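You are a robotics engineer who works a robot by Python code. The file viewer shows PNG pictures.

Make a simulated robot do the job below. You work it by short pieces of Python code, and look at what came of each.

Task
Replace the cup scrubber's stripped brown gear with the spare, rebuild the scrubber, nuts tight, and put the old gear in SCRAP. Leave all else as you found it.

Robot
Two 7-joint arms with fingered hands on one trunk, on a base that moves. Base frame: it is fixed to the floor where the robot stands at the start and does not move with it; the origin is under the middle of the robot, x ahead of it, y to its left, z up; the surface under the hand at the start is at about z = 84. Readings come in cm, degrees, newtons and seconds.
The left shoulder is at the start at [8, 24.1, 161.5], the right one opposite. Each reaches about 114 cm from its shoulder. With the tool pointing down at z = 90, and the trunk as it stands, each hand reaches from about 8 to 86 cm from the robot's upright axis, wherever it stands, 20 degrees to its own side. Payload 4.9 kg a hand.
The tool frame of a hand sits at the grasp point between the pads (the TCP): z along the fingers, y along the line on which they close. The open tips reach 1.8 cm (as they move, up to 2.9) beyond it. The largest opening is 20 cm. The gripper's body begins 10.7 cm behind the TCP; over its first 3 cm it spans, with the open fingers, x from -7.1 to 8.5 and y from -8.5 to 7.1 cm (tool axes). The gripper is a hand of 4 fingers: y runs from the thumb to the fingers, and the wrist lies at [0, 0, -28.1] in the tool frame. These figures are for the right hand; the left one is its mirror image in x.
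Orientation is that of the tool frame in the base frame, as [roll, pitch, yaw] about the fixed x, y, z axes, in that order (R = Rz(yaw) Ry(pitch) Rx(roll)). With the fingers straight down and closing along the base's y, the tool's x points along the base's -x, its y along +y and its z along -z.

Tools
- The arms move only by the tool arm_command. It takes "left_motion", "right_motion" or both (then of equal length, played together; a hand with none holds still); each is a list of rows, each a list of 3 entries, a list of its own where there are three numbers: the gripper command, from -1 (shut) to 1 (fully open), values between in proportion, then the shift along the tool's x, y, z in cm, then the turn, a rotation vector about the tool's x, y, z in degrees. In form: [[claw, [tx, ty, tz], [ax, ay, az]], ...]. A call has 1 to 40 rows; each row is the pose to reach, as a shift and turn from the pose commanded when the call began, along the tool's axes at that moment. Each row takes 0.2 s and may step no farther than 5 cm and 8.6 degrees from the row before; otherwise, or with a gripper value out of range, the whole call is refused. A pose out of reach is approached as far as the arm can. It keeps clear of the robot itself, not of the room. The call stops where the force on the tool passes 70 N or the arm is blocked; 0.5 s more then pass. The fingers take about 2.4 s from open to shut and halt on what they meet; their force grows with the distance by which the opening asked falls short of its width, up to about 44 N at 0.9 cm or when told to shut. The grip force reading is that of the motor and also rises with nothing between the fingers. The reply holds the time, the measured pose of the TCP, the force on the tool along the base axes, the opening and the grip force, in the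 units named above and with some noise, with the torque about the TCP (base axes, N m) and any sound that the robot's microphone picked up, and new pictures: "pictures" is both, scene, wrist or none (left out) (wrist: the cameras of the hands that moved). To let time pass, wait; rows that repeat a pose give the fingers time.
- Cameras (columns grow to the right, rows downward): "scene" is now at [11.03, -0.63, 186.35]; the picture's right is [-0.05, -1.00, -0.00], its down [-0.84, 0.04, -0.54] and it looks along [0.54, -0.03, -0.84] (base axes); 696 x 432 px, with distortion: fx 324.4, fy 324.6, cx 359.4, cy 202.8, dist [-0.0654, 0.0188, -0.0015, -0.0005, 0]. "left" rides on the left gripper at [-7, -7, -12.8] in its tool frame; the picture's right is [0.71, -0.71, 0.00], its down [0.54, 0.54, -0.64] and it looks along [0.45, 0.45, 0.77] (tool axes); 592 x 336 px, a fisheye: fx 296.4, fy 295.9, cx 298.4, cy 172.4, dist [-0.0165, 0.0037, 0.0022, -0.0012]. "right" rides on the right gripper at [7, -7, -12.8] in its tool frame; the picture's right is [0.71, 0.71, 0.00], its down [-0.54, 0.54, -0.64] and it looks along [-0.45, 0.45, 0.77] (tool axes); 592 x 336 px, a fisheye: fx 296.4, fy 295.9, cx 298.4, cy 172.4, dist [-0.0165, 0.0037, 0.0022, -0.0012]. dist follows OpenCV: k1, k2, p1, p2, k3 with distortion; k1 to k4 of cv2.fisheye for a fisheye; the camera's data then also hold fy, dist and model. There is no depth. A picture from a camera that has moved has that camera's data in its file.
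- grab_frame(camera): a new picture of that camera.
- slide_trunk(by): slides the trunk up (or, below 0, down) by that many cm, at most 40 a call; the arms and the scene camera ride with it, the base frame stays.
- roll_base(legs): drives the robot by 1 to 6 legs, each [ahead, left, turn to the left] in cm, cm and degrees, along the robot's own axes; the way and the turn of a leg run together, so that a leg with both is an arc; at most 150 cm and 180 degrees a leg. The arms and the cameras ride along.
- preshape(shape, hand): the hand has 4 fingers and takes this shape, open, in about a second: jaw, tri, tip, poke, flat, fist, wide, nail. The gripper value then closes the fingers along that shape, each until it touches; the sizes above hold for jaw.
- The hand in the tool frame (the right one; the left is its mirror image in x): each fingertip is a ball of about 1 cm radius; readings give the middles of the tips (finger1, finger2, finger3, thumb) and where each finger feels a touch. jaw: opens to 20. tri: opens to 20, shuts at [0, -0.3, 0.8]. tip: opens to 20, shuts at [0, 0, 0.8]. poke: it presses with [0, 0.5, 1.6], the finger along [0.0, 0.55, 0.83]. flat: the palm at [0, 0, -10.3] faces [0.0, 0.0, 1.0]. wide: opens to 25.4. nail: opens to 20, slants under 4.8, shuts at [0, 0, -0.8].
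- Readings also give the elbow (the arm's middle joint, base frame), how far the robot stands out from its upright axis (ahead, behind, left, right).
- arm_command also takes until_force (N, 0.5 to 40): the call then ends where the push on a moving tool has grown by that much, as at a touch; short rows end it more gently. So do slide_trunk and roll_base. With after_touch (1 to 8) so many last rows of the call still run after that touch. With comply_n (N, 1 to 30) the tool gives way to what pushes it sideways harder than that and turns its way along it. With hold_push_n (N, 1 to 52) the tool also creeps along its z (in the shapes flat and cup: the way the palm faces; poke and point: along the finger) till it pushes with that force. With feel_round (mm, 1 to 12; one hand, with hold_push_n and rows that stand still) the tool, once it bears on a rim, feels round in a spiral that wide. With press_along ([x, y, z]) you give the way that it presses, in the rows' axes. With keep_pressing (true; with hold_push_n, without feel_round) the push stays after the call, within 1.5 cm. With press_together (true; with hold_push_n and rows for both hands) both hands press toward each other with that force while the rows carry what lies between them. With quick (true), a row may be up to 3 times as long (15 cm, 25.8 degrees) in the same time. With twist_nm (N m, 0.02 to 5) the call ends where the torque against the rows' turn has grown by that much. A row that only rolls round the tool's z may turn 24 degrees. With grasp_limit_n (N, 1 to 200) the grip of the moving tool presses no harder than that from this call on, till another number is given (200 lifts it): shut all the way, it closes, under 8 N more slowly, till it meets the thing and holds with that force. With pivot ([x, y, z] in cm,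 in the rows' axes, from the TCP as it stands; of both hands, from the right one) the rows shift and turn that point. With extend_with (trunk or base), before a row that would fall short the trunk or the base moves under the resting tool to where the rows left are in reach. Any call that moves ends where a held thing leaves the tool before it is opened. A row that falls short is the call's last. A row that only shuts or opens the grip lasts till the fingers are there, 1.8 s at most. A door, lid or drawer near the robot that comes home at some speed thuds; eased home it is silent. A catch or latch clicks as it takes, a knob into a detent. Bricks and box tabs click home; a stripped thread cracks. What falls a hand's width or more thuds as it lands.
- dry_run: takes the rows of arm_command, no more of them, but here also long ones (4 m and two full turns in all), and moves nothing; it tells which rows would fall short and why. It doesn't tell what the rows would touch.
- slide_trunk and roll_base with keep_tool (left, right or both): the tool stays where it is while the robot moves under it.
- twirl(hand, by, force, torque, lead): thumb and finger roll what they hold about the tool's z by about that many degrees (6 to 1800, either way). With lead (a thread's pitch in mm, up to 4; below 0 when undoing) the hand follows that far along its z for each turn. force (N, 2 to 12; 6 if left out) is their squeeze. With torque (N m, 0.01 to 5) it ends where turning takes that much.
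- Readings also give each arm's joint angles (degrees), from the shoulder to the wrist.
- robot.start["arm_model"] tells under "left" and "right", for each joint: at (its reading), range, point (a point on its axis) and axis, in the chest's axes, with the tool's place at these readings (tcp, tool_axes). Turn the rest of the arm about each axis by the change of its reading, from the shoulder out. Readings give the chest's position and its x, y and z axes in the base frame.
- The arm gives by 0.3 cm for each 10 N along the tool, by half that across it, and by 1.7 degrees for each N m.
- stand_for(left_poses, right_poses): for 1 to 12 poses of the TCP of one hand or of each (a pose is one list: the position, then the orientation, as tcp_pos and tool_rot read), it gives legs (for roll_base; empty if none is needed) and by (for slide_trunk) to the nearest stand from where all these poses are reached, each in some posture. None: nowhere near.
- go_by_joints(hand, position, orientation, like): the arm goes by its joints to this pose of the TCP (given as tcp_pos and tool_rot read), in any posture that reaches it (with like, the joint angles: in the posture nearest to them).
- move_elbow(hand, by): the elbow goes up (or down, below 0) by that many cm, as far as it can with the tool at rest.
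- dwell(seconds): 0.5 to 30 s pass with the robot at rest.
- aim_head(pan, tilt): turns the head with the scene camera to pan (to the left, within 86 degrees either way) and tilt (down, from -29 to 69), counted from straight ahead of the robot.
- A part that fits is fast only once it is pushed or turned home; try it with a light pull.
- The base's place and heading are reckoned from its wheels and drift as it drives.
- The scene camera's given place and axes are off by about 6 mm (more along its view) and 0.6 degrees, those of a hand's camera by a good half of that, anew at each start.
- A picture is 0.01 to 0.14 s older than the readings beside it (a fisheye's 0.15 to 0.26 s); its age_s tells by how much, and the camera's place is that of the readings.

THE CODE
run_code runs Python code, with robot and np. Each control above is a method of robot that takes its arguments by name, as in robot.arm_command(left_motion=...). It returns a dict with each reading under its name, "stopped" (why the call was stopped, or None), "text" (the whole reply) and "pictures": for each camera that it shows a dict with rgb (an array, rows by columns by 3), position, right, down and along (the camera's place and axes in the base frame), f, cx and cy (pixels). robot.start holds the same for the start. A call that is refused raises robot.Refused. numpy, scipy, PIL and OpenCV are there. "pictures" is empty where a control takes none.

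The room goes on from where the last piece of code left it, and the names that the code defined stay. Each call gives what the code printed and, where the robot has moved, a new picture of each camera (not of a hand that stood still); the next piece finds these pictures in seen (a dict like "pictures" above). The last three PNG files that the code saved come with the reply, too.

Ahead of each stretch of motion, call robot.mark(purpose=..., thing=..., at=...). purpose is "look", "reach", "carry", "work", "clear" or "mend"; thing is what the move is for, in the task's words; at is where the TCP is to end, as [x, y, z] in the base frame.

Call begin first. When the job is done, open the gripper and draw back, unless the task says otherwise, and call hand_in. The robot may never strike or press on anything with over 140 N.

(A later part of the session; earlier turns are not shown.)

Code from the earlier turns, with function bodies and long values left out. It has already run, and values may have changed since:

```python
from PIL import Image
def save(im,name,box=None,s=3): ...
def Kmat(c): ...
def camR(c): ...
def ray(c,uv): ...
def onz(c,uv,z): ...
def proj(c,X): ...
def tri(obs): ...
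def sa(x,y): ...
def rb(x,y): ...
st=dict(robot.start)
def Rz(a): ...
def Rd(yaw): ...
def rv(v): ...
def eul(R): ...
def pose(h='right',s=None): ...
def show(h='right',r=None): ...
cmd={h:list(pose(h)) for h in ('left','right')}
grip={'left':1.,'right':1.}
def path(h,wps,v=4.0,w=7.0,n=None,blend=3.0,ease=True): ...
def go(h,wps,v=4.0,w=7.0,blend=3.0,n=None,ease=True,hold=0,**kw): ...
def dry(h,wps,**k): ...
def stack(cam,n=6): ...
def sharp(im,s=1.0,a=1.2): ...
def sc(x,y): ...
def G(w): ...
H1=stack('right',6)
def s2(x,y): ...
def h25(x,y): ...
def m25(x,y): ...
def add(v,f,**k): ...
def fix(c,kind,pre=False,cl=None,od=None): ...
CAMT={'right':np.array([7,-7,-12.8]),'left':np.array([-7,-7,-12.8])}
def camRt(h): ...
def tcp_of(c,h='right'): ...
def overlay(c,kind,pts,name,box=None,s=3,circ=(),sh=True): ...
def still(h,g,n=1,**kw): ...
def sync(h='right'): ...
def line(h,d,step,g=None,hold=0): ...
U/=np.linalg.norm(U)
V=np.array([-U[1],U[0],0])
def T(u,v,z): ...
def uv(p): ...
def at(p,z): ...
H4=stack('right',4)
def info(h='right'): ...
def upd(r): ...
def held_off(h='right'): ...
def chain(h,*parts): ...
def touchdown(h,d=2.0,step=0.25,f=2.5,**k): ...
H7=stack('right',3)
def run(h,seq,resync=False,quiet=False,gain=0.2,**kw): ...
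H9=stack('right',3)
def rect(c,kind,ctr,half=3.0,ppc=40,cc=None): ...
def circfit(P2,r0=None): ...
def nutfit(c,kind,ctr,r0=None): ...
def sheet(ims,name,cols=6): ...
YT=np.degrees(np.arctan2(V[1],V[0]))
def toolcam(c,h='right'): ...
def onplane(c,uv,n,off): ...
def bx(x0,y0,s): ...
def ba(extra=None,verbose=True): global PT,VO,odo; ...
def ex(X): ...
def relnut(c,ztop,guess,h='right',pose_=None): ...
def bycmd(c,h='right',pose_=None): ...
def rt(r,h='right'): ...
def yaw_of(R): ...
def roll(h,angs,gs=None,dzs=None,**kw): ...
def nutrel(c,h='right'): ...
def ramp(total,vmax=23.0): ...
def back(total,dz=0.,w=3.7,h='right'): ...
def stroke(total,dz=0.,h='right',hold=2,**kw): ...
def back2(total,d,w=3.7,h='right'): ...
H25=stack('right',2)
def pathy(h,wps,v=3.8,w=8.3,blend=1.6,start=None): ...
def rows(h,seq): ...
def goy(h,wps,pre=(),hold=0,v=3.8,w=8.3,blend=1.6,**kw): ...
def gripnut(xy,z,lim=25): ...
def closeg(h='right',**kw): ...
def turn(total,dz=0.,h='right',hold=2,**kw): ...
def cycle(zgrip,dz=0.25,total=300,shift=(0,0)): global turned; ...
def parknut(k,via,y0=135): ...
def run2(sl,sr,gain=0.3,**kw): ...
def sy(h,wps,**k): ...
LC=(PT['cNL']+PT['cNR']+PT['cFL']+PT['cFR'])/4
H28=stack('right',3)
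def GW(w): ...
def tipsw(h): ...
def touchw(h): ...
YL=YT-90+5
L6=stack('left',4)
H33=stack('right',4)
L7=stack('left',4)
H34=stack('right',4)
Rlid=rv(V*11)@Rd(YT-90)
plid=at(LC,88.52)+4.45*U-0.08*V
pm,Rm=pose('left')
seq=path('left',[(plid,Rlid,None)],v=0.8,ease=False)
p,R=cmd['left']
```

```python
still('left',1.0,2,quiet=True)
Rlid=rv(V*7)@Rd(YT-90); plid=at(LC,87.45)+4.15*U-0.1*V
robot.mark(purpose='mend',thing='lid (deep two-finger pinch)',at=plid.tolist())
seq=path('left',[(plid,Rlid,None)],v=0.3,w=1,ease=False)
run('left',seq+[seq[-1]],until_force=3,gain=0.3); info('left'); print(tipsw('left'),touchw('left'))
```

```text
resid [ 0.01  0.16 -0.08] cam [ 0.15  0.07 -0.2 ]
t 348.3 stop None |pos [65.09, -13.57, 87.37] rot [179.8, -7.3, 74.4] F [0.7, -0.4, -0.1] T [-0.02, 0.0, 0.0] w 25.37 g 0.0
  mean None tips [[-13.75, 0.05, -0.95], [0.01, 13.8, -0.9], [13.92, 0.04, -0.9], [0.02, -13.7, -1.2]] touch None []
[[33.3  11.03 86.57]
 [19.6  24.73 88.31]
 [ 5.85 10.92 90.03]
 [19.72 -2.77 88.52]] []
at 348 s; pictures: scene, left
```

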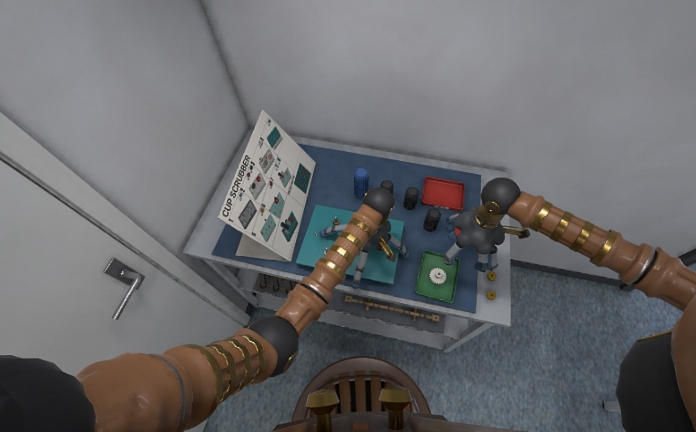

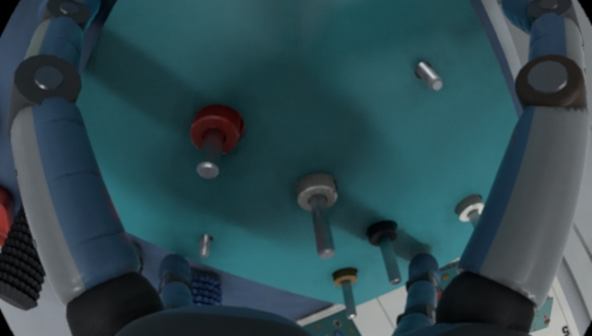

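```python
L8=stack('left',3)
r=upd(robot.preshape(shape='tip',hand='left')); grip['left']=1.0; show('left'); info('left'); print(tipsw('left'),touchw('left'))
robot.mark(purpose='carry',thing='lid (lift off)',at=(cmd['left'][0]+[0,0,7]).tolist())
run('left',line('left',[0,0,0.5],0.17,hold=3),until_force=20,gain=0,grasp_limit_n=15); info('left'); print(tipsw('left'),touchw('left'))
L9=stack('left',3); H35=stack('right',4)
save(np.vstack([sharp(L8['rgbf'])[40:320,100:520],sharp(L9['rgbf'])[40:320,100:520]]),'a.png',None,2.2)
save(np.hstack([sharp(H33['rgbf'])[200:336,220:380],sharp(H35['rgbf'])[200:336,220:380]]),'b.png',None,4.5)
```

```text
t 349.2 stop None |pos [65.12, -13.58, 87.41] rot [179.9, -7.3, 74.4] F [-2.4, 0.1, 3.4] T [0.06, 0.2, 0.03] w 19.98 g 0.0
  mean None tips [[-14.54, -0.01, -1.24], [-0.08, 12.44, 0.08], [14.48, -0.08, -1.34], [0.07, -12.09, 0.31]] touch [None, [0.01, 11.32, -1.18], None, [-0.03, -11.04, -1.14]] []
[[34.12 11.01 86.79]
 [19.57 23.41 87.34]
 [ 5.35 10.83 90.58]
 [19.48 -1.12 87.09]] [None, [19.64, 22.28, 88.6], None, [19.76, -0.07, 88.52]]
t 350.9 stop None |pos [65.03, -13.8, 88.02] rot [-179.9, -7.3, 74.2] F [-3.8, 1.9, 4.2] T [0.04, 0.21, 0.0] w 19.98 g 0.2
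  mean [-3.58, 1.58, 2.36] tips [[-14.36, 0.01, -1.11], [-0.02, 12.3, 0.19], [14.61, -0.08, -1.41], [0.0, -11.87, 0.53]] touch [None, [-0.03, 11.43, -0.69], None, [0.02, -10.96, -0.65]] []
[[34.17 10.96 87.3 ]
 [19.77 23.24 87.81]
 [ 5.47 10.86 91.28]
 [19.72 -0.93 87.51]] [None, [19.89, 22.37, 88.68], None, [19.85, -0.02, 88.69]]
at 351 s; pictures: scene, left, a.png, b.png
```

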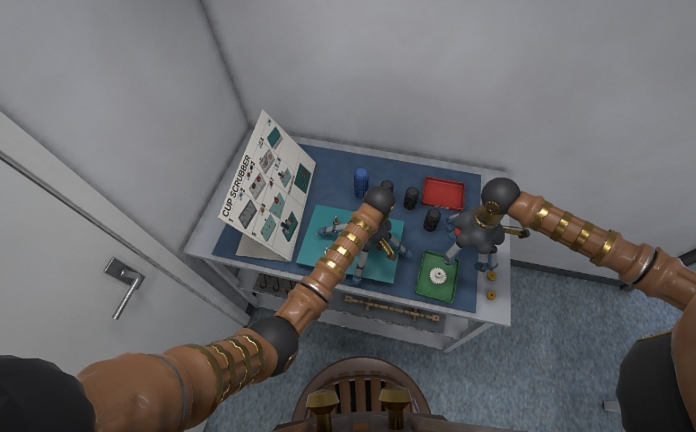

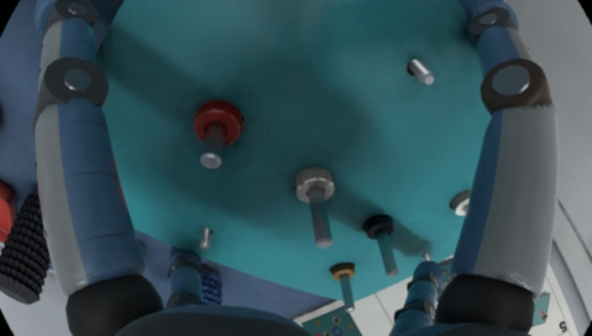

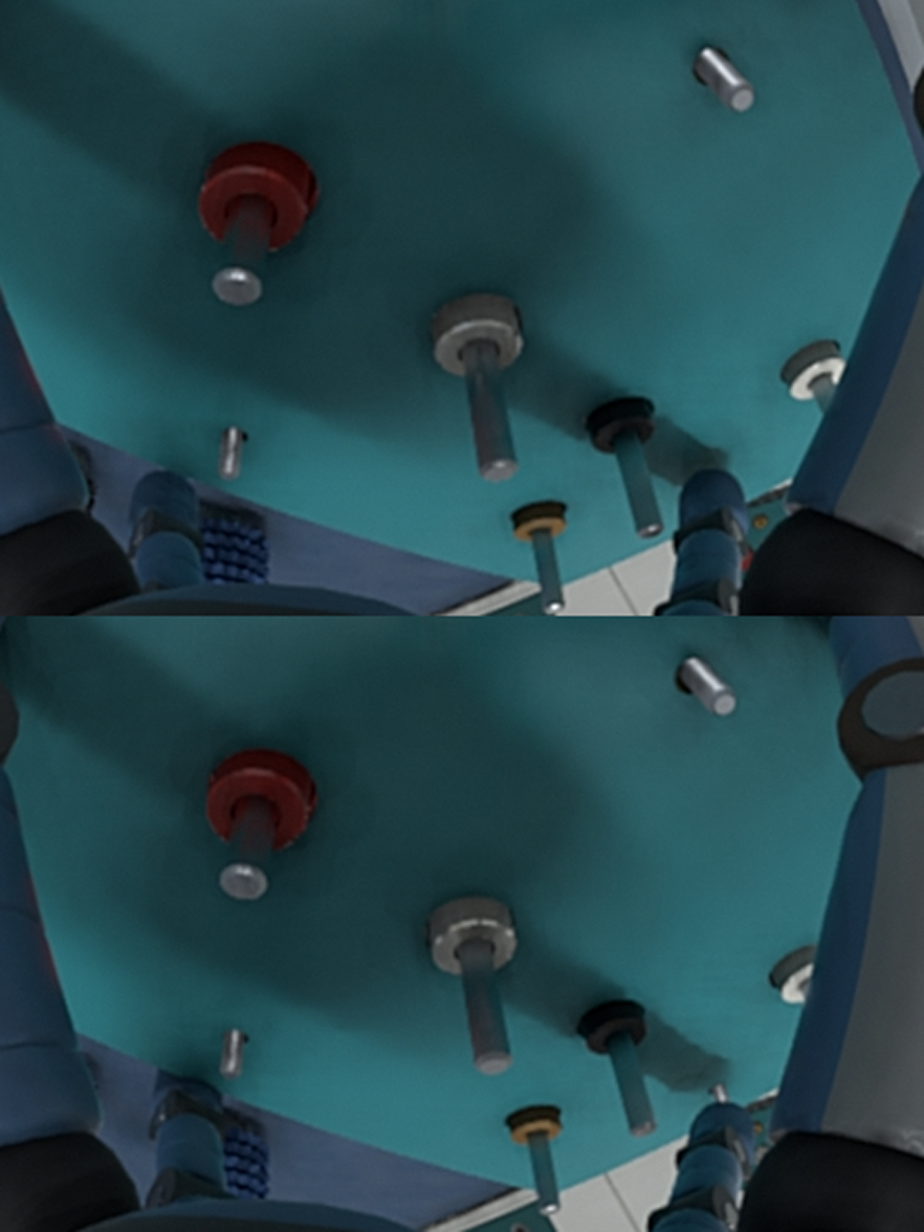

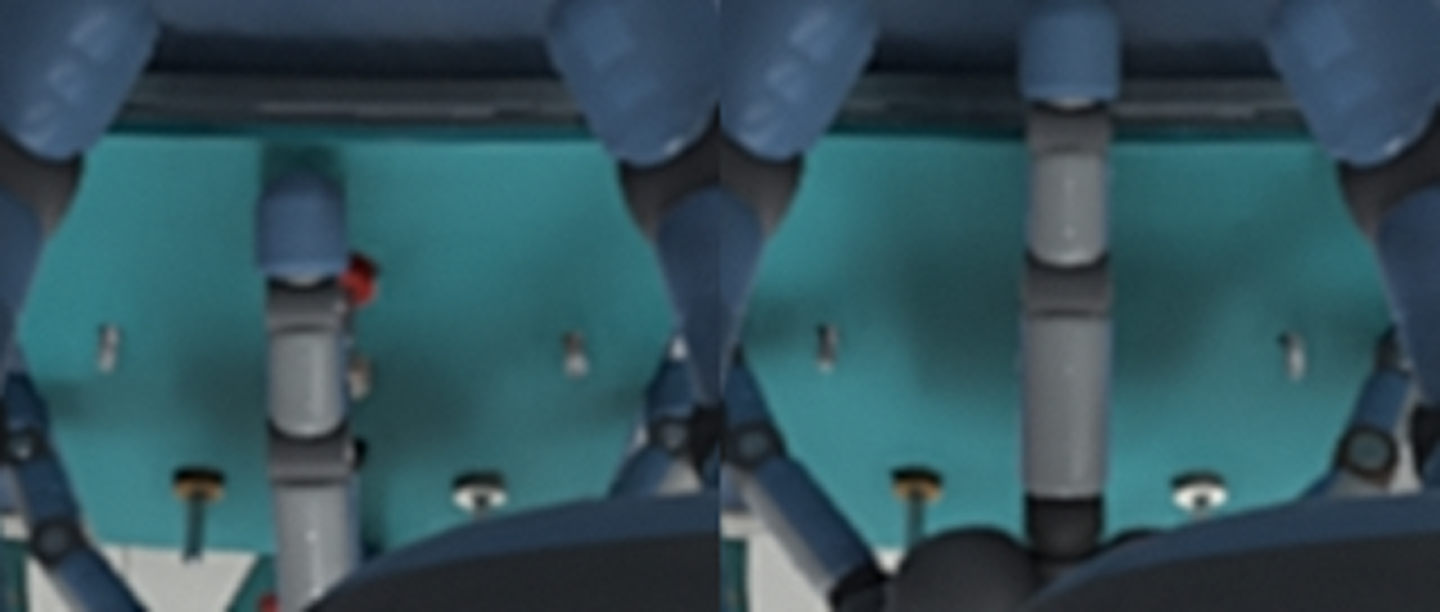

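```python
cc=fix(H28,'right'); f_=bx(200,190,5)
for y in (132,172,180,190,205):
    d=ray(cc,f_(600,y)); p=cc['position']
    print(y,[uv(p+d*(uu-uv(p)[0])/(d@U)).round(2).tolist() for uu in (29.4,31.2)])
def Rside(psi,th):
    """left hand level, camera on top; psi = heading right of V, th = nose down"""
    hd=YT-psi; ax=np.array([np.sin(np.radians(hd)),-np.cos(np.radians(hd)),0])
    return rv(ax*(90-th))@Rd(hd+45)
for psi in (0,10,20):
    R=Rside(psi,10); pp=T(15.55-10*np.tan(np.radians(psi)),0.6,89.5)
    print(psi,R[:,2],R@CAMT['left'],pp-28.1*R[:,2])
    wps=[(cmd['left'][0]+[0,0,9],None,None),(T(12,-3,100),Rside(psi,50),None),(pp-6*R[:,2]+[0,0,1],R,None),(pp,R,None),(pp+[0,0,5.5],Rside(psi,-15),None)]
    seq=path('left',wps,v=6,w=12,ease=False)
    print(len(seq),robot.dry_run(left_motion=rows('left',seq))['text'])
```

```text
132 [[29.4, 7.74, 84.8], [31.2, 7.93, 86.42]]
172 [[29.4, 7.8, 86.25], [31.2, 7.99, 87.78]]
180 [[29.4, 7.81, 86.53], [31.2, 8.0, 88.04]]
190 [[29.4, 7.83, 86.88], [31.2, 8.02, 88.37]]
205 [[29.4, 7.85, 87.39], [31.2, 8.04, 88.86]]
0 [ 0.95 -0.27 -0.17] [-10.47   2.97  11.97] [29.61  0.63 94.38]
20 every row is in reach
left fingertips at the last pose, as now bent (base frame): [[55.4, 3.9, 104.5], [61.0, 0.8, 86.6], [54.7, -17.2, 84.6], [52.2, -14.6, 103.2]]
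10 [ 0.89 -0.43 -0.17] [-9.8   4.74 11.97] [31.81  6.84 94.38]
19 every row is in reach
left fingertips at the last pose, as now bent (base frame): [[57.8, 5.5, 104.5], [62.7, 1.6, 86.6], [53.4, -15.0, 84.6], [51.5, -12.1, 103.2]]
20 [ 0.8  -0.58 -0.17] [-8.83  6.37 11.97] [34.79 12.79 94.38]
19 every row is in reach
left fingertips at the last pose, as now bent (base frame): [[60.1, 7.0, 104.5], [64.3, 2.2, 86.6], [52.2, -12.5, 84.6], [50.9, -9.3, 103.2]]
at 351 s; pictures: scene
```

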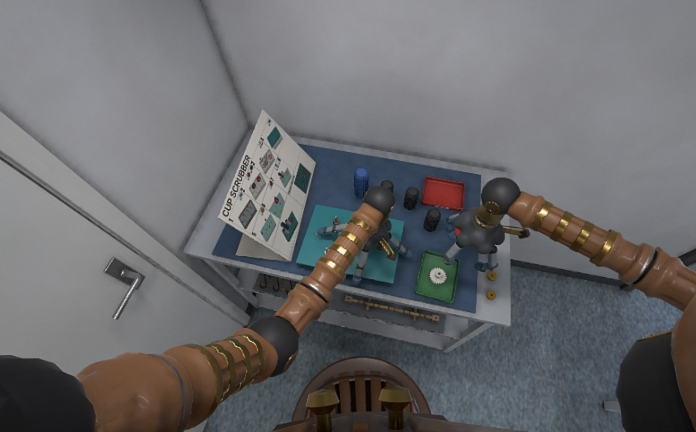

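```python
robot.mark(purpose='mend',thing='lid (take it by its near edge)',at=T(15.55,2.2,89.6).tolist())
r=upd(robot.preshape(shape='wide',hand='left')); grip['left']=1.0; show('left')
p=cmd['left'][0]
go('left',[(at(p,96),None,None),(T(16,5,101),Rd(YT-70),None)],v=3.2,w=7,blend=1.5,gain=0)
r=upd(robot.preshape(shape='jaw',hand='left')); grip['left']=1.0
Rs=Rside(0,10); pre=T(15.55,-4.5,90.3)
seq=path('left',[(T(15.5,-2,101),Rside(0,60)@Rz(25),G(5)),(T(15.55,-4.5,95),Rside(0,18),G(3.4)),(pre,Rs,None)],v=3,w=7.5,blend=1.5)
print(len(seq)); print(robot.dry_run(left_motion=rows('left',seq))['text'])
```

```text
t 351.8 stop None |pos [65.14, -13.74, 87.74] rot [179.7, -7.2, 74.2] F [0.0, -0.1, 1.4] T [-0.01, 0.0, -0.01] w 25.18 g 0.1
  resid [ 0.16 -0.05 -0.18] cam [ 0.05  0.17 -0.22]
t 353.7 stop None |pos [60.51, -8.59, 100.82] rot [179.7, 0.1, 94.3] F [-0.2, -0.1, 0.5] T [0.04, -0.03, 0.01] w 25.33 g 0.1
22
every row is in reach
left fingertips at the last pose, as now bent (base frame): [[55.5, 1.4, 97.8], [52.8, 2.2, 82.5], [48.5, -12.8, 82.3], [51.2, -13.6, 97.7]]
at 355 s; pictures: scene, left
```

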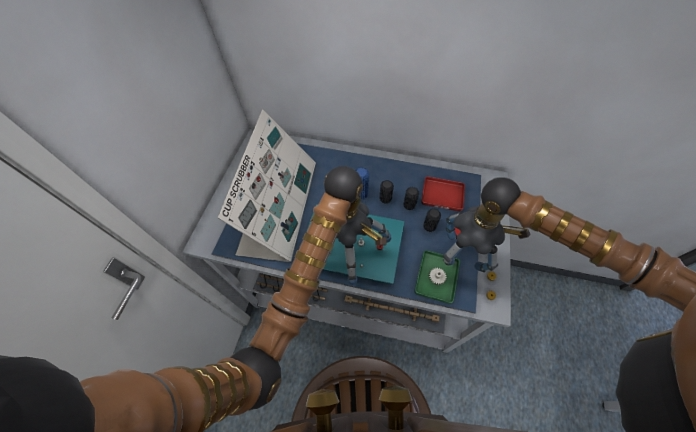

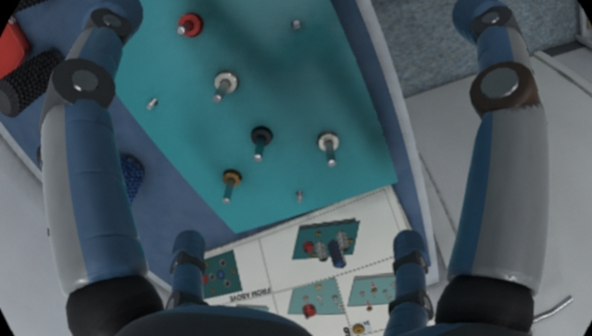

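```python
sync('left')
seq=path('left',[(T(15.5,-2,101),Rside(0,60)@Rz(25),G(5)),(T(15.55,-4.5,95),Rside(0,18),G(3.4)),(pre,Rs,None)],v=3,w=7.5,blend=1.5)
run('left',seq+[seq[-1]]*2,gain=0.5); info('left'); print(st['left_joint angles'],st['left_elbow'],eul(Rs)); print(tipsw('left'))
L10=stack('left',4)
overlay(bycmd(L10,'left'),'left',[PT[k] for k in ('pC','pR','pB','pNL','pFL','cFL','cFR','cNL','cNR')]+[at(PT[k],90.3) for k in ('nL','nF','nN')]+[T(u_,0,88.8) for u_ in (5,10,20,25)],'a.png',None,2.5)
```

```text
resid [-0.09  0.19  0.07] cam [0.03 0.17 0.18]
t 360.2 stop None |pos [51.24, -5.33, 90.37] rot [-104.4, 44.3, -116.1] F [0.8, -0.1, 0.4] T [0.0, -0.01, 0.0] w 3.4 g 0.1
  mean [-0.12, -0.4, 0.04] tips [[-2.69, 0.02, 0.86], [0.02, 2.76, 0.8], [2.7, 0.02, 0.76], [0.01, -2.75, 0.84]] touch None []
[-0.2, -34.1, -15.0, 87.6, -4.0, 25.2, 129.6] [-4.85, 13.2, 122.4] [-104.     44.14 -115.67]
[[13.48 -3.45 92.08]
 [13.45 -4.19 88.3 ]
 [17.28 -4.24 88.34]
 [17.35 -3.47 92.12]]
at 360 s; pictures: scene, left, a.png
```

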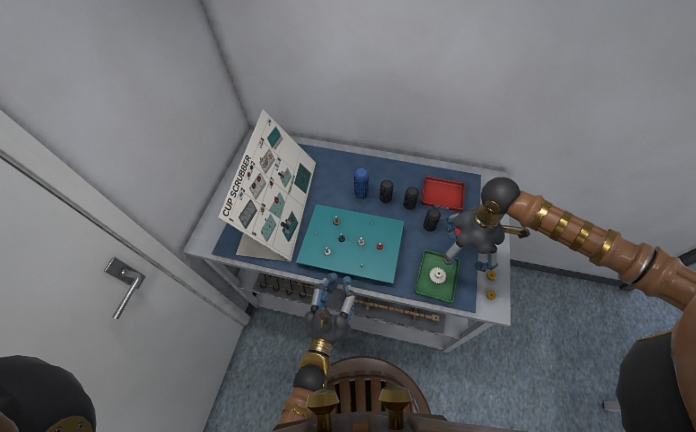

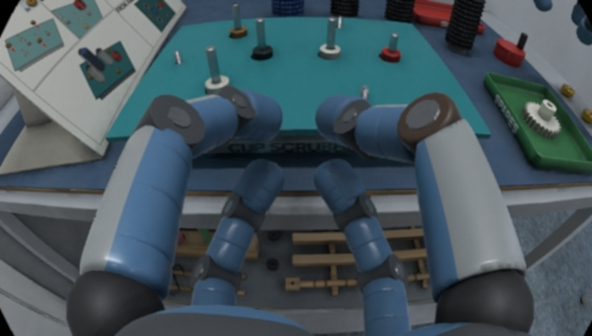

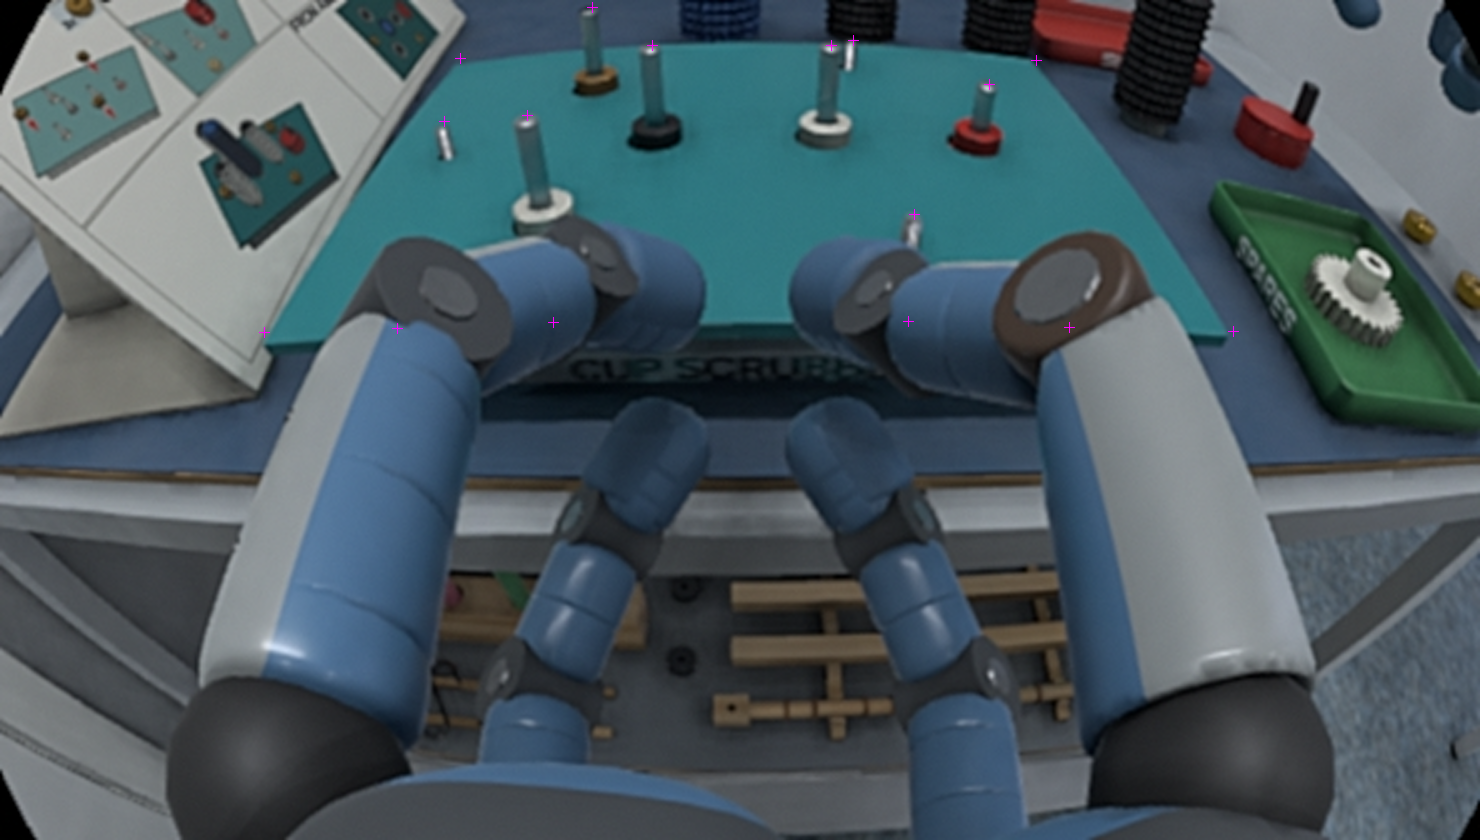

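```python
cc=fix(bycmd(L10,'left'),'left')
print('edge top',uv(onz(cc,h25(750,324),88.8)),'edge bottom',uv(onz(cc,h25(750,337),88.3)),'foot',uv(onz(cc,h25(750,384),85)),'mat',uv(onz(cc,h25(750,478),85)),'table',uv(onz(cc,h25(750,533),84)))
p=cmd['left'][0]; print(uv(p))
q1=T(15.55,-2.6,89.25); q2=T(15.55,0.35,89.25)
seq=[(p+(q1-p)*s,Rs,grip['left']) for s in (0.5,1)]+[(q1+(q2-q1)*s,Rs,grip['left']) for s in np.arange(1,8)/7]
run('left',seq+[seq[-1]],until_force=3,gain=0.3); info('left'); print(tipsw('left'),touchw('left'))
```

```text
edge top [15.56 -0.21 88.8 ] edge bottom [15.56 -0.19 88.3 ] foot [15.57  1.14 85.  ] mat [15.56 -2.64 85.  ] table [15.56 -3.9  84.  ]
[15.47 -4.54 90.36]
t 363.0 stop stopped in row 9 (left hand): the force on the tool changed by as much as was asked; the commanded pose now lies on the row's line, as far along as the tool got |pos [54.92, -6.52, 89.3] rot [-104.4, 44.4, -116.1] F [-0.8, 0.3, -1.0] T [0.02, 0.07, 0.02] w 3.38 g 0.1
  mean None tips [[-2.69, 0.02, 0.86], [0.02, 2.76, 0.8], [2.67, -0.01, 0.9], [0.01, -2.75, 0.84]] touch [None, [-0.67, 2.29, 1.43], [2.44, -0.56, 1.56], None] []
[[13.63  0.42 91.02]
 [13.59 -0.33 87.23]
 [17.42 -0.23 87.28]
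 [17.5   0.39 91.05]] [None, [13.44, 0.44, 87.93], [17.65, 0.52, 87.7], None]
at 363 s; pictures: scene, left
```

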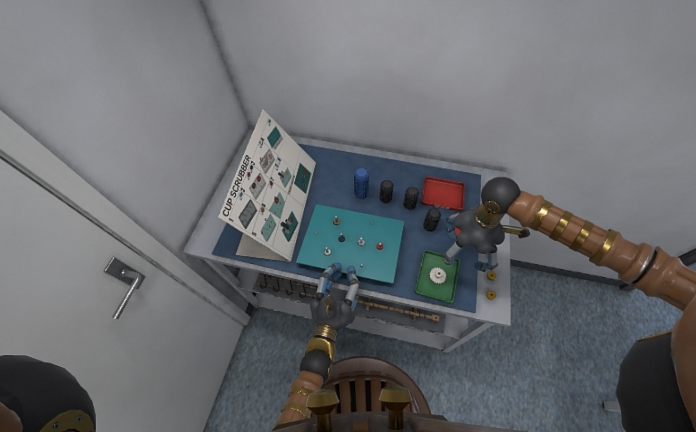

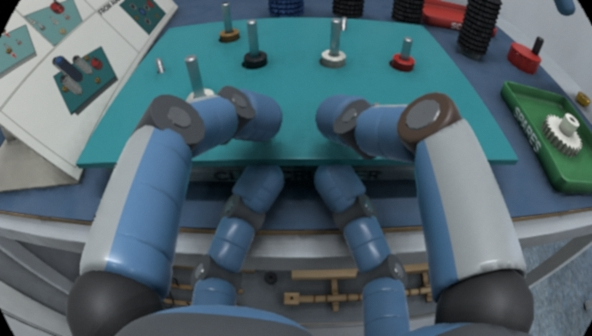

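```python
L11=stack('left',8); H36=stack('right',8)
def gam(im,g=0.55): return (255*(np.clip(im,0,255)/255.)**g).astype(np.uint8)
save(gam(sharp(L11['rgbf'])),'a.png',(170,140,430,230),5.5)
save(gam(sharp(L10['rgbf'])),'b.png',(170,110,430,200),5.5)
save(gam(sharp(H36['rgbf'])),'c.png',(215,195,415,336),6)
for nm,c_ in dict(H1=H1,H7=H7,H9=H9,H25=H25,H4=H4).items(): Image.fromarray(gam(sharp(c_['rgbf']))).save(nm+'.jpg')
```

```text
at 363 s; pictures: a.png, b.png, c.png
```

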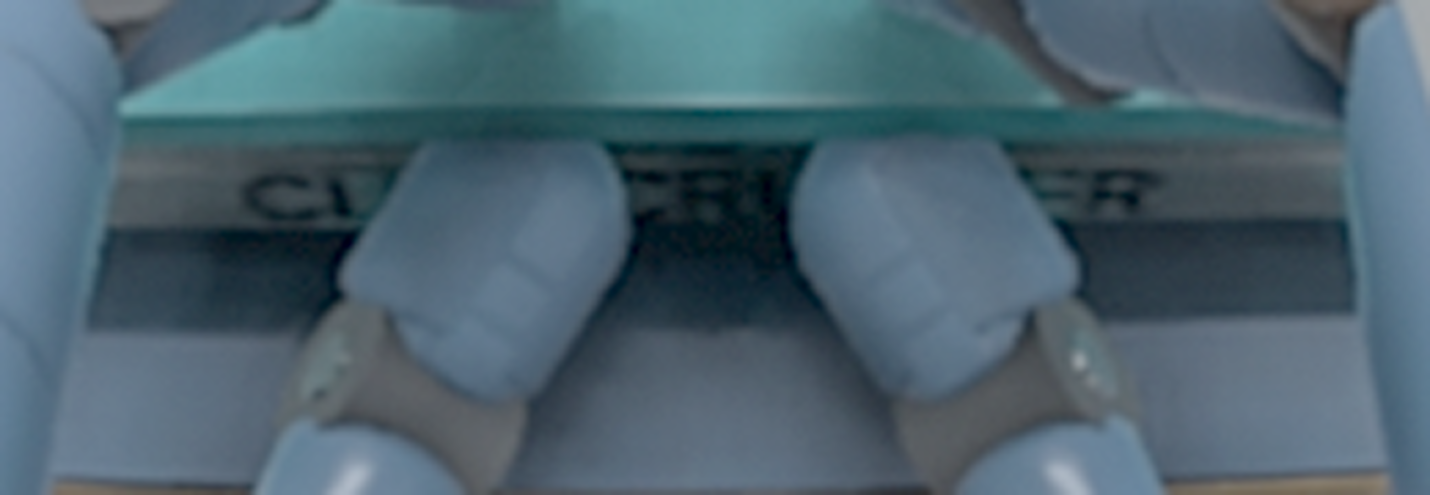

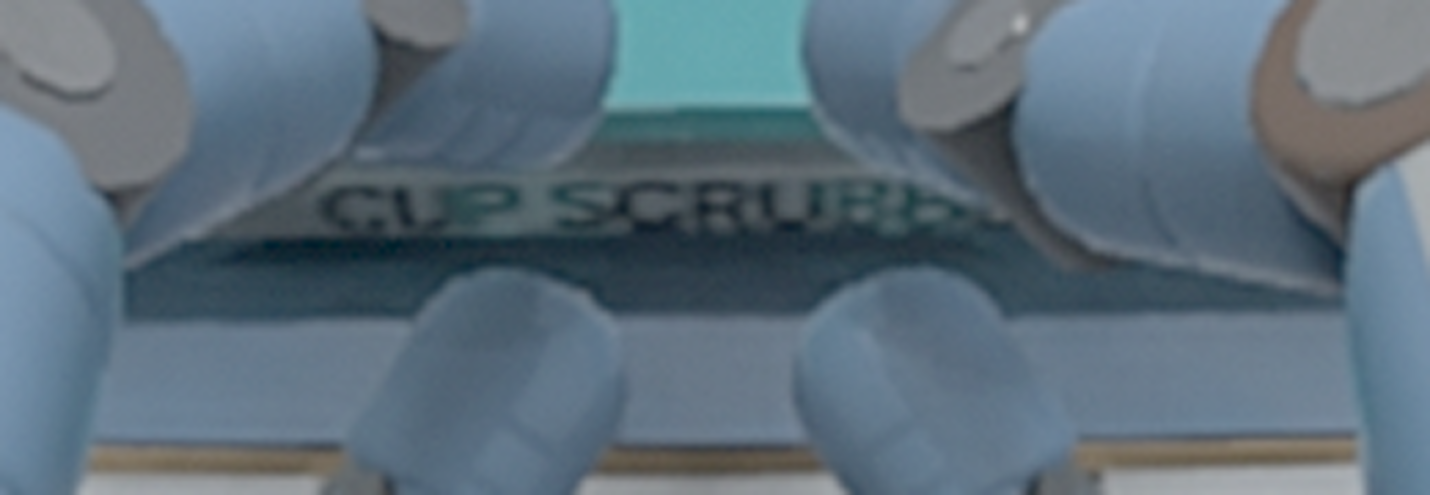

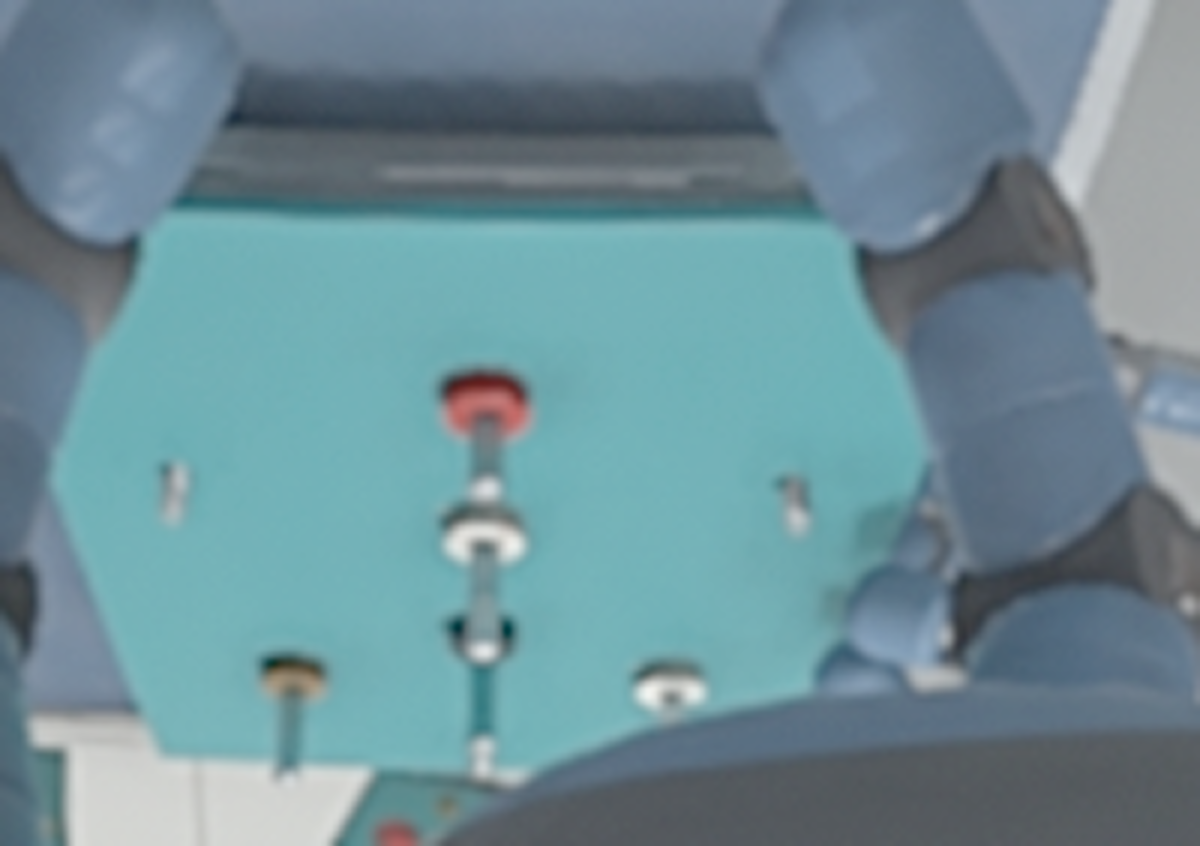

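```python
pm,Rm=pose('left'); print(uv(cmd['left'][0]),uv(pm),uv(tcp_of(L11,'left')[0]))
tp=[pm+Rm@np.array(t) for t in st['left_touch'] if t is not None]; tc_=[pm+Rm@np.array(t) for t in st['left_fingertips']]
overlay(bycmd(L11,'left',(pm,Rm)),'left',[PT[k] for k in ('pC','pR','pB','pNL','pFL')]+[at(PT[k],88.8) for k in ('cFL','cFR','cNL','cNR')]+[at(PT[k],90.3) for k in ('nL','nF','nN')]+tp+tc_,'a.png',(60,0,540,240),3.2)
```

```text
[15.55 -0.83 89.25] [15.53 -0.77 89.3 ] [15.6  -0.89 89.15]
at 363 s; pictures: a.png
```

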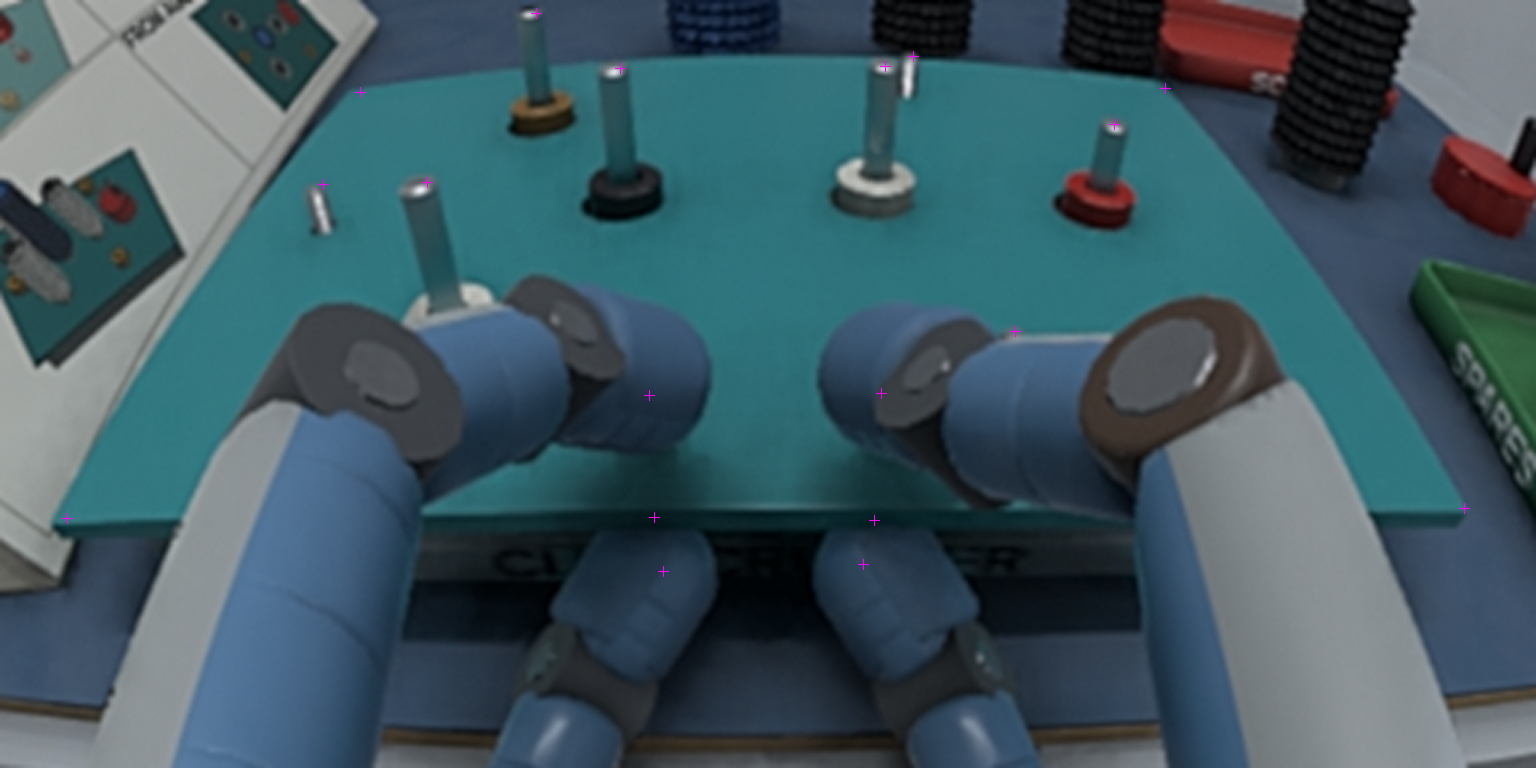

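```python
run('left',line('left',[0,0,1.0],0.25,hold=2),until_force=6,gain=0); info('left'); print(tipsw('left'),touchw('left'))
L12=stack('left',6)
save(gam(sharp(L12['rgbf']),0.7),'a.png',(60,0,540,240),3.2)
```

```text
t 364.7 stop None |pos [55.05, -6.63, 90.48] rot [-104.4, 44.4, -116.1] F [-0.1, -0.7, -1.8] T [0.0, -0.01, -0.02] w 3.38 g 0.0
  mean [-0.97, 0.02, -2.08] tips [[-2.69, 0.02, 0.86], [0.02, 2.76, 0.8], [2.69, 0.04, 0.72], [0.01, -2.75, 0.84]] touch [None, [-0.65, 2.06, 0.76], [1.95, -0.53, 0.67], None] []
[[13.7   0.57 92.2 ]
 [13.66 -0.17 88.41]
 [17.47 -0.26 88.44]
 [17.57  0.55 92.23]] [None, [13.68, -0.04, 89.37], [17.35, -0.14, 89.36], None]
at 365 s; pictures: scene, left, a.png
```

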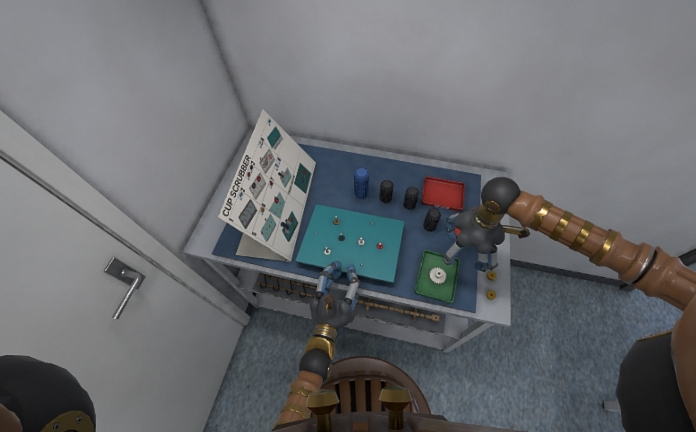

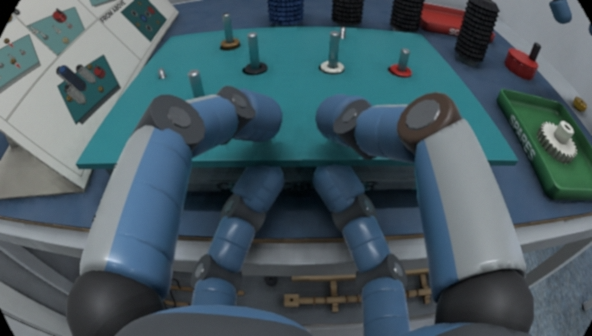

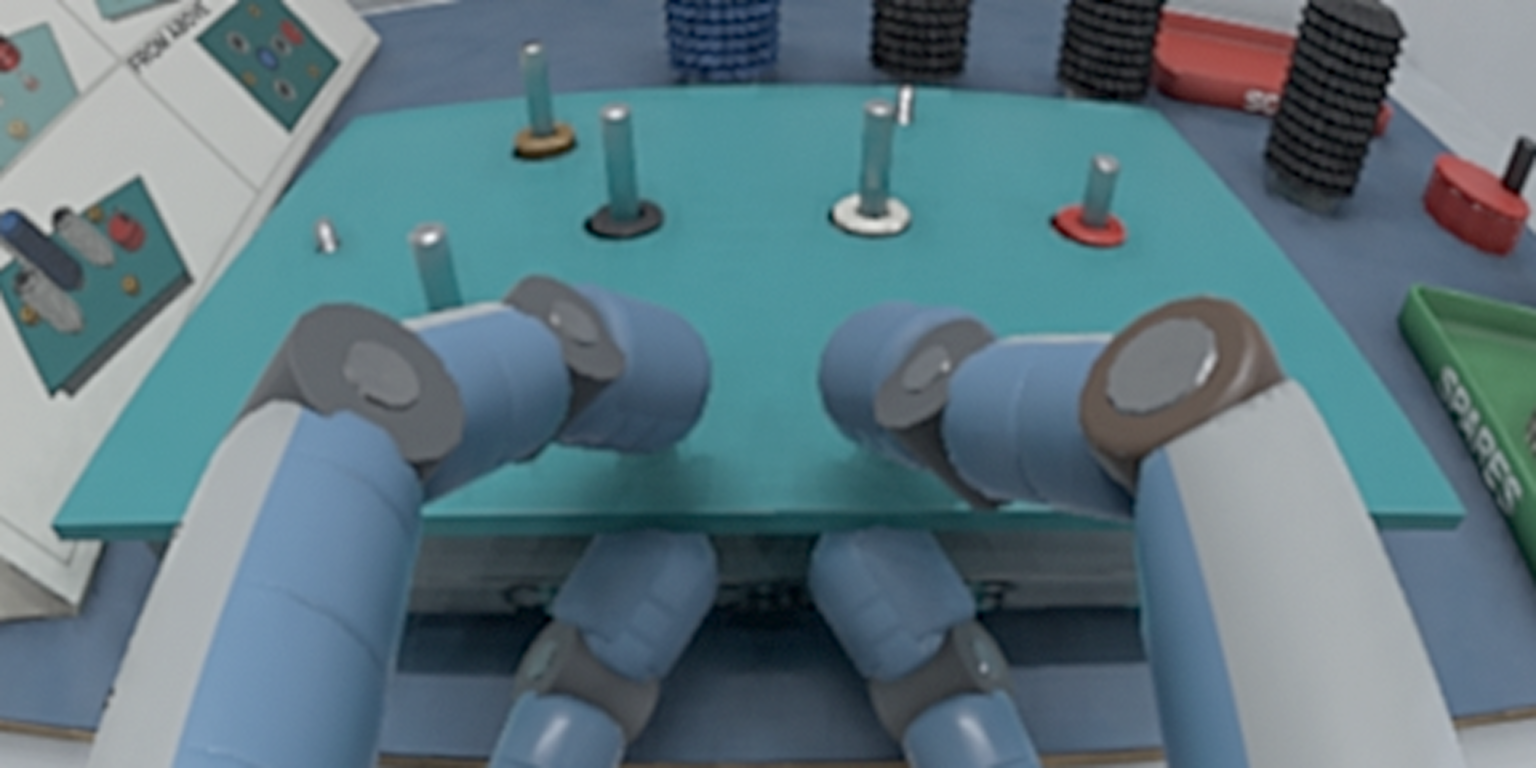

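```python
p=cmd['left'][0].copy(); PRE_LID=[p.copy()]
seq=[(p+a*V+[0,0,b],Rs,grip['left']) for a,b in [(0.05,0.3),(0.12,0.6),(0.28,0.9),(0.55,1.15),(0.9,1.3),(1.3,1.4),(1.7,1.45),(2.1,1.5),(2.4,1.5),(2.4,1.5),(2.4,1.5)]]
run('left',seq,until_force=5,gain=0); info('left'); print(tipsw('left'),touchw('left'),uv(cmd['left'][0]))
L13=stack('left',6)
save(gam(sharp(L13['rgbf']),0.7),'a.png',(60,0,540,240),3.2)
```

```text
t 367.4 stop stopped in row 11 (left hand): the force on the tool changed by as much as was asked; the commanded pose now lies on the row's line, as far along as the tool got |pos [57.21, -7.24, 91.81] rot [-104.5, 44.2, -116.1] F [-2.0, 0.0, -2.8] T [0.0, 0.05, -0.01] w 3.39 g 0.1
  mean [-2.51, 1.1, -2.01] tips [[-2.69, 0.02, 0.86], [0.02, 2.76, 0.8], [2.69, 0.04, 0.72], [0.01, -2.75, 0.84]] touch [None, [-0.57, 2.14, 0.76], [2.04, -0.6, 0.78], None] []
[[13.69  2.82 93.52]
 [13.66  2.06 89.74]
 [17.47  1.99 89.78]
 [17.56  2.8  93.56]] [None, [13.68, 2.18, 90.59], [17.47, 2.21, 90.66], None] [15.55  1.57 91.75]
at 367 s; pictures: scene, left, a.png
```

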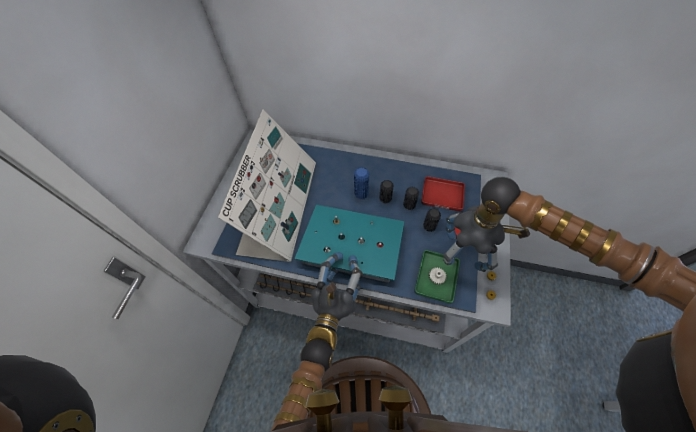

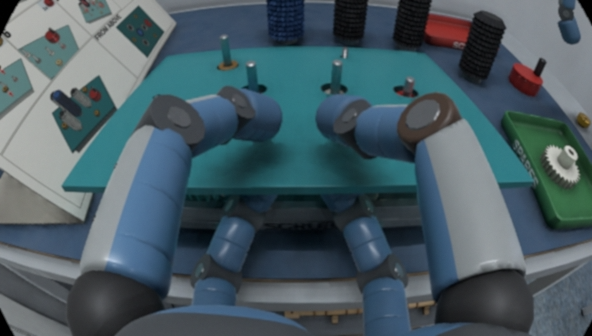

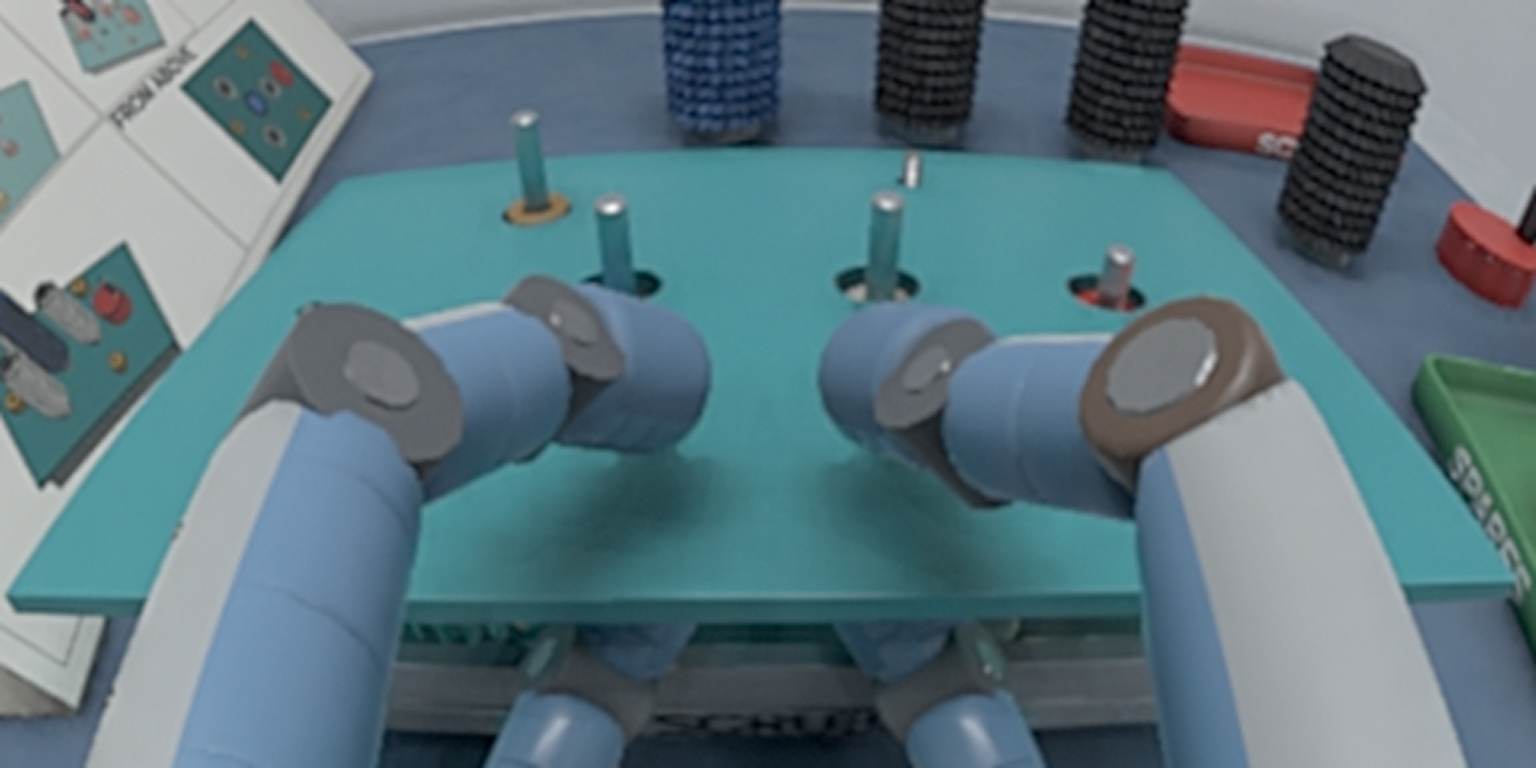

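```python
r=still('left',-1,4,grasp_limit_n=45); info('left'); print(tipsw('left'),touchw('left'))
L14=stack('left',4); PL14=(cmd['left'][0].copy(),cmd['left'][1].copy())
robot.mark(purpose='carry',thing='lid (lift off)',at=(cmd['left'][0]+[0,0,4]).tolist())
p=cmd['left'][0].copy()
seq=[(p,Rside(0,th),-1) for th in (9,7.5,6,4.5,3,1.5,0,-1.5,-3,-3,-3)]
run('left',seq,until_force=12,gain=0); info('left'); print(tipsw('left'),touchw('left'))
L15=stack('left',4); H37=stack('right',4)
save(np.vstack([gam(sharp(L14['rgbf']),0.7)[0:240,50:550],gam(sharp(L15['rgbf']),0.7)[0:240,50:550]]),'a.png',None,2.6)
save(gam(sharp(H37['rgbf']),0.7),'b.png',(215,195,415,336),5)
```

```text
t 370.1 stop None |pos [57.38, -7.12, 91.96] rot [-104.0, 44.7, -115.7] F [2.6, -0.9, -0.4] T [0.1, -0.2, -0.01] w 1.16 g 44.3
  mean [0.28, -0.21, -0.5] tips [[-0.88, 0.34, 0.71], [0.56, 1.58, 0.36], [1.58, 0.5, 0.29], [-0.08, -0.61, 0.5]] touch [[-0.42, 0.38, 0.75], [0.22, 1.3, 0.31], [1.05, 0.23, 0.38], None] []
[[14.58  2.52 92.22]
 [14.7   1.85 90.41]
 [16.19  1.79 90.45]
 [15.82  2.33 92.35]] [[14.87, 2.5, 91.86], [14.66, 1.88, 90.86], [16.01, 1.98, 91.0], None]
t 372.8 stop None |pos [57.11, -7.07, 91.9] rot [-88.4, 45.3, -105.0] F [-5.5, 1.4, 4.7] T [0.33, 0.61, 0.1] w 1.17 g 44.4
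  mean [-3.09, 0.73, 6.47] tips [[-0.88, 0.34, 0.71], [0.52, 1.44, 0.3], [1.63, 0.37, 0.38], [-0.03, -0.65, 0.57]] touch [[-0.46, 0.41, 0.75], [0.09, 1.11, 0.92], [1.21, 0.01, 0.92], [0.1, -0.2, 0.57]] []
[[14.61  2.19 92.3 ]
 [14.81  1.82 90.52]
 [16.35  1.89 90.49]
 [15.91  2.04 92.39]] [[14.85, 2.24, 91.95], [14.74, 2.43, 91.07], [16.31, 2.42, 91.05], [15.68, 2.05, 91.98]]
at 373 s; pictures: scene, left, a.png, b.png
```

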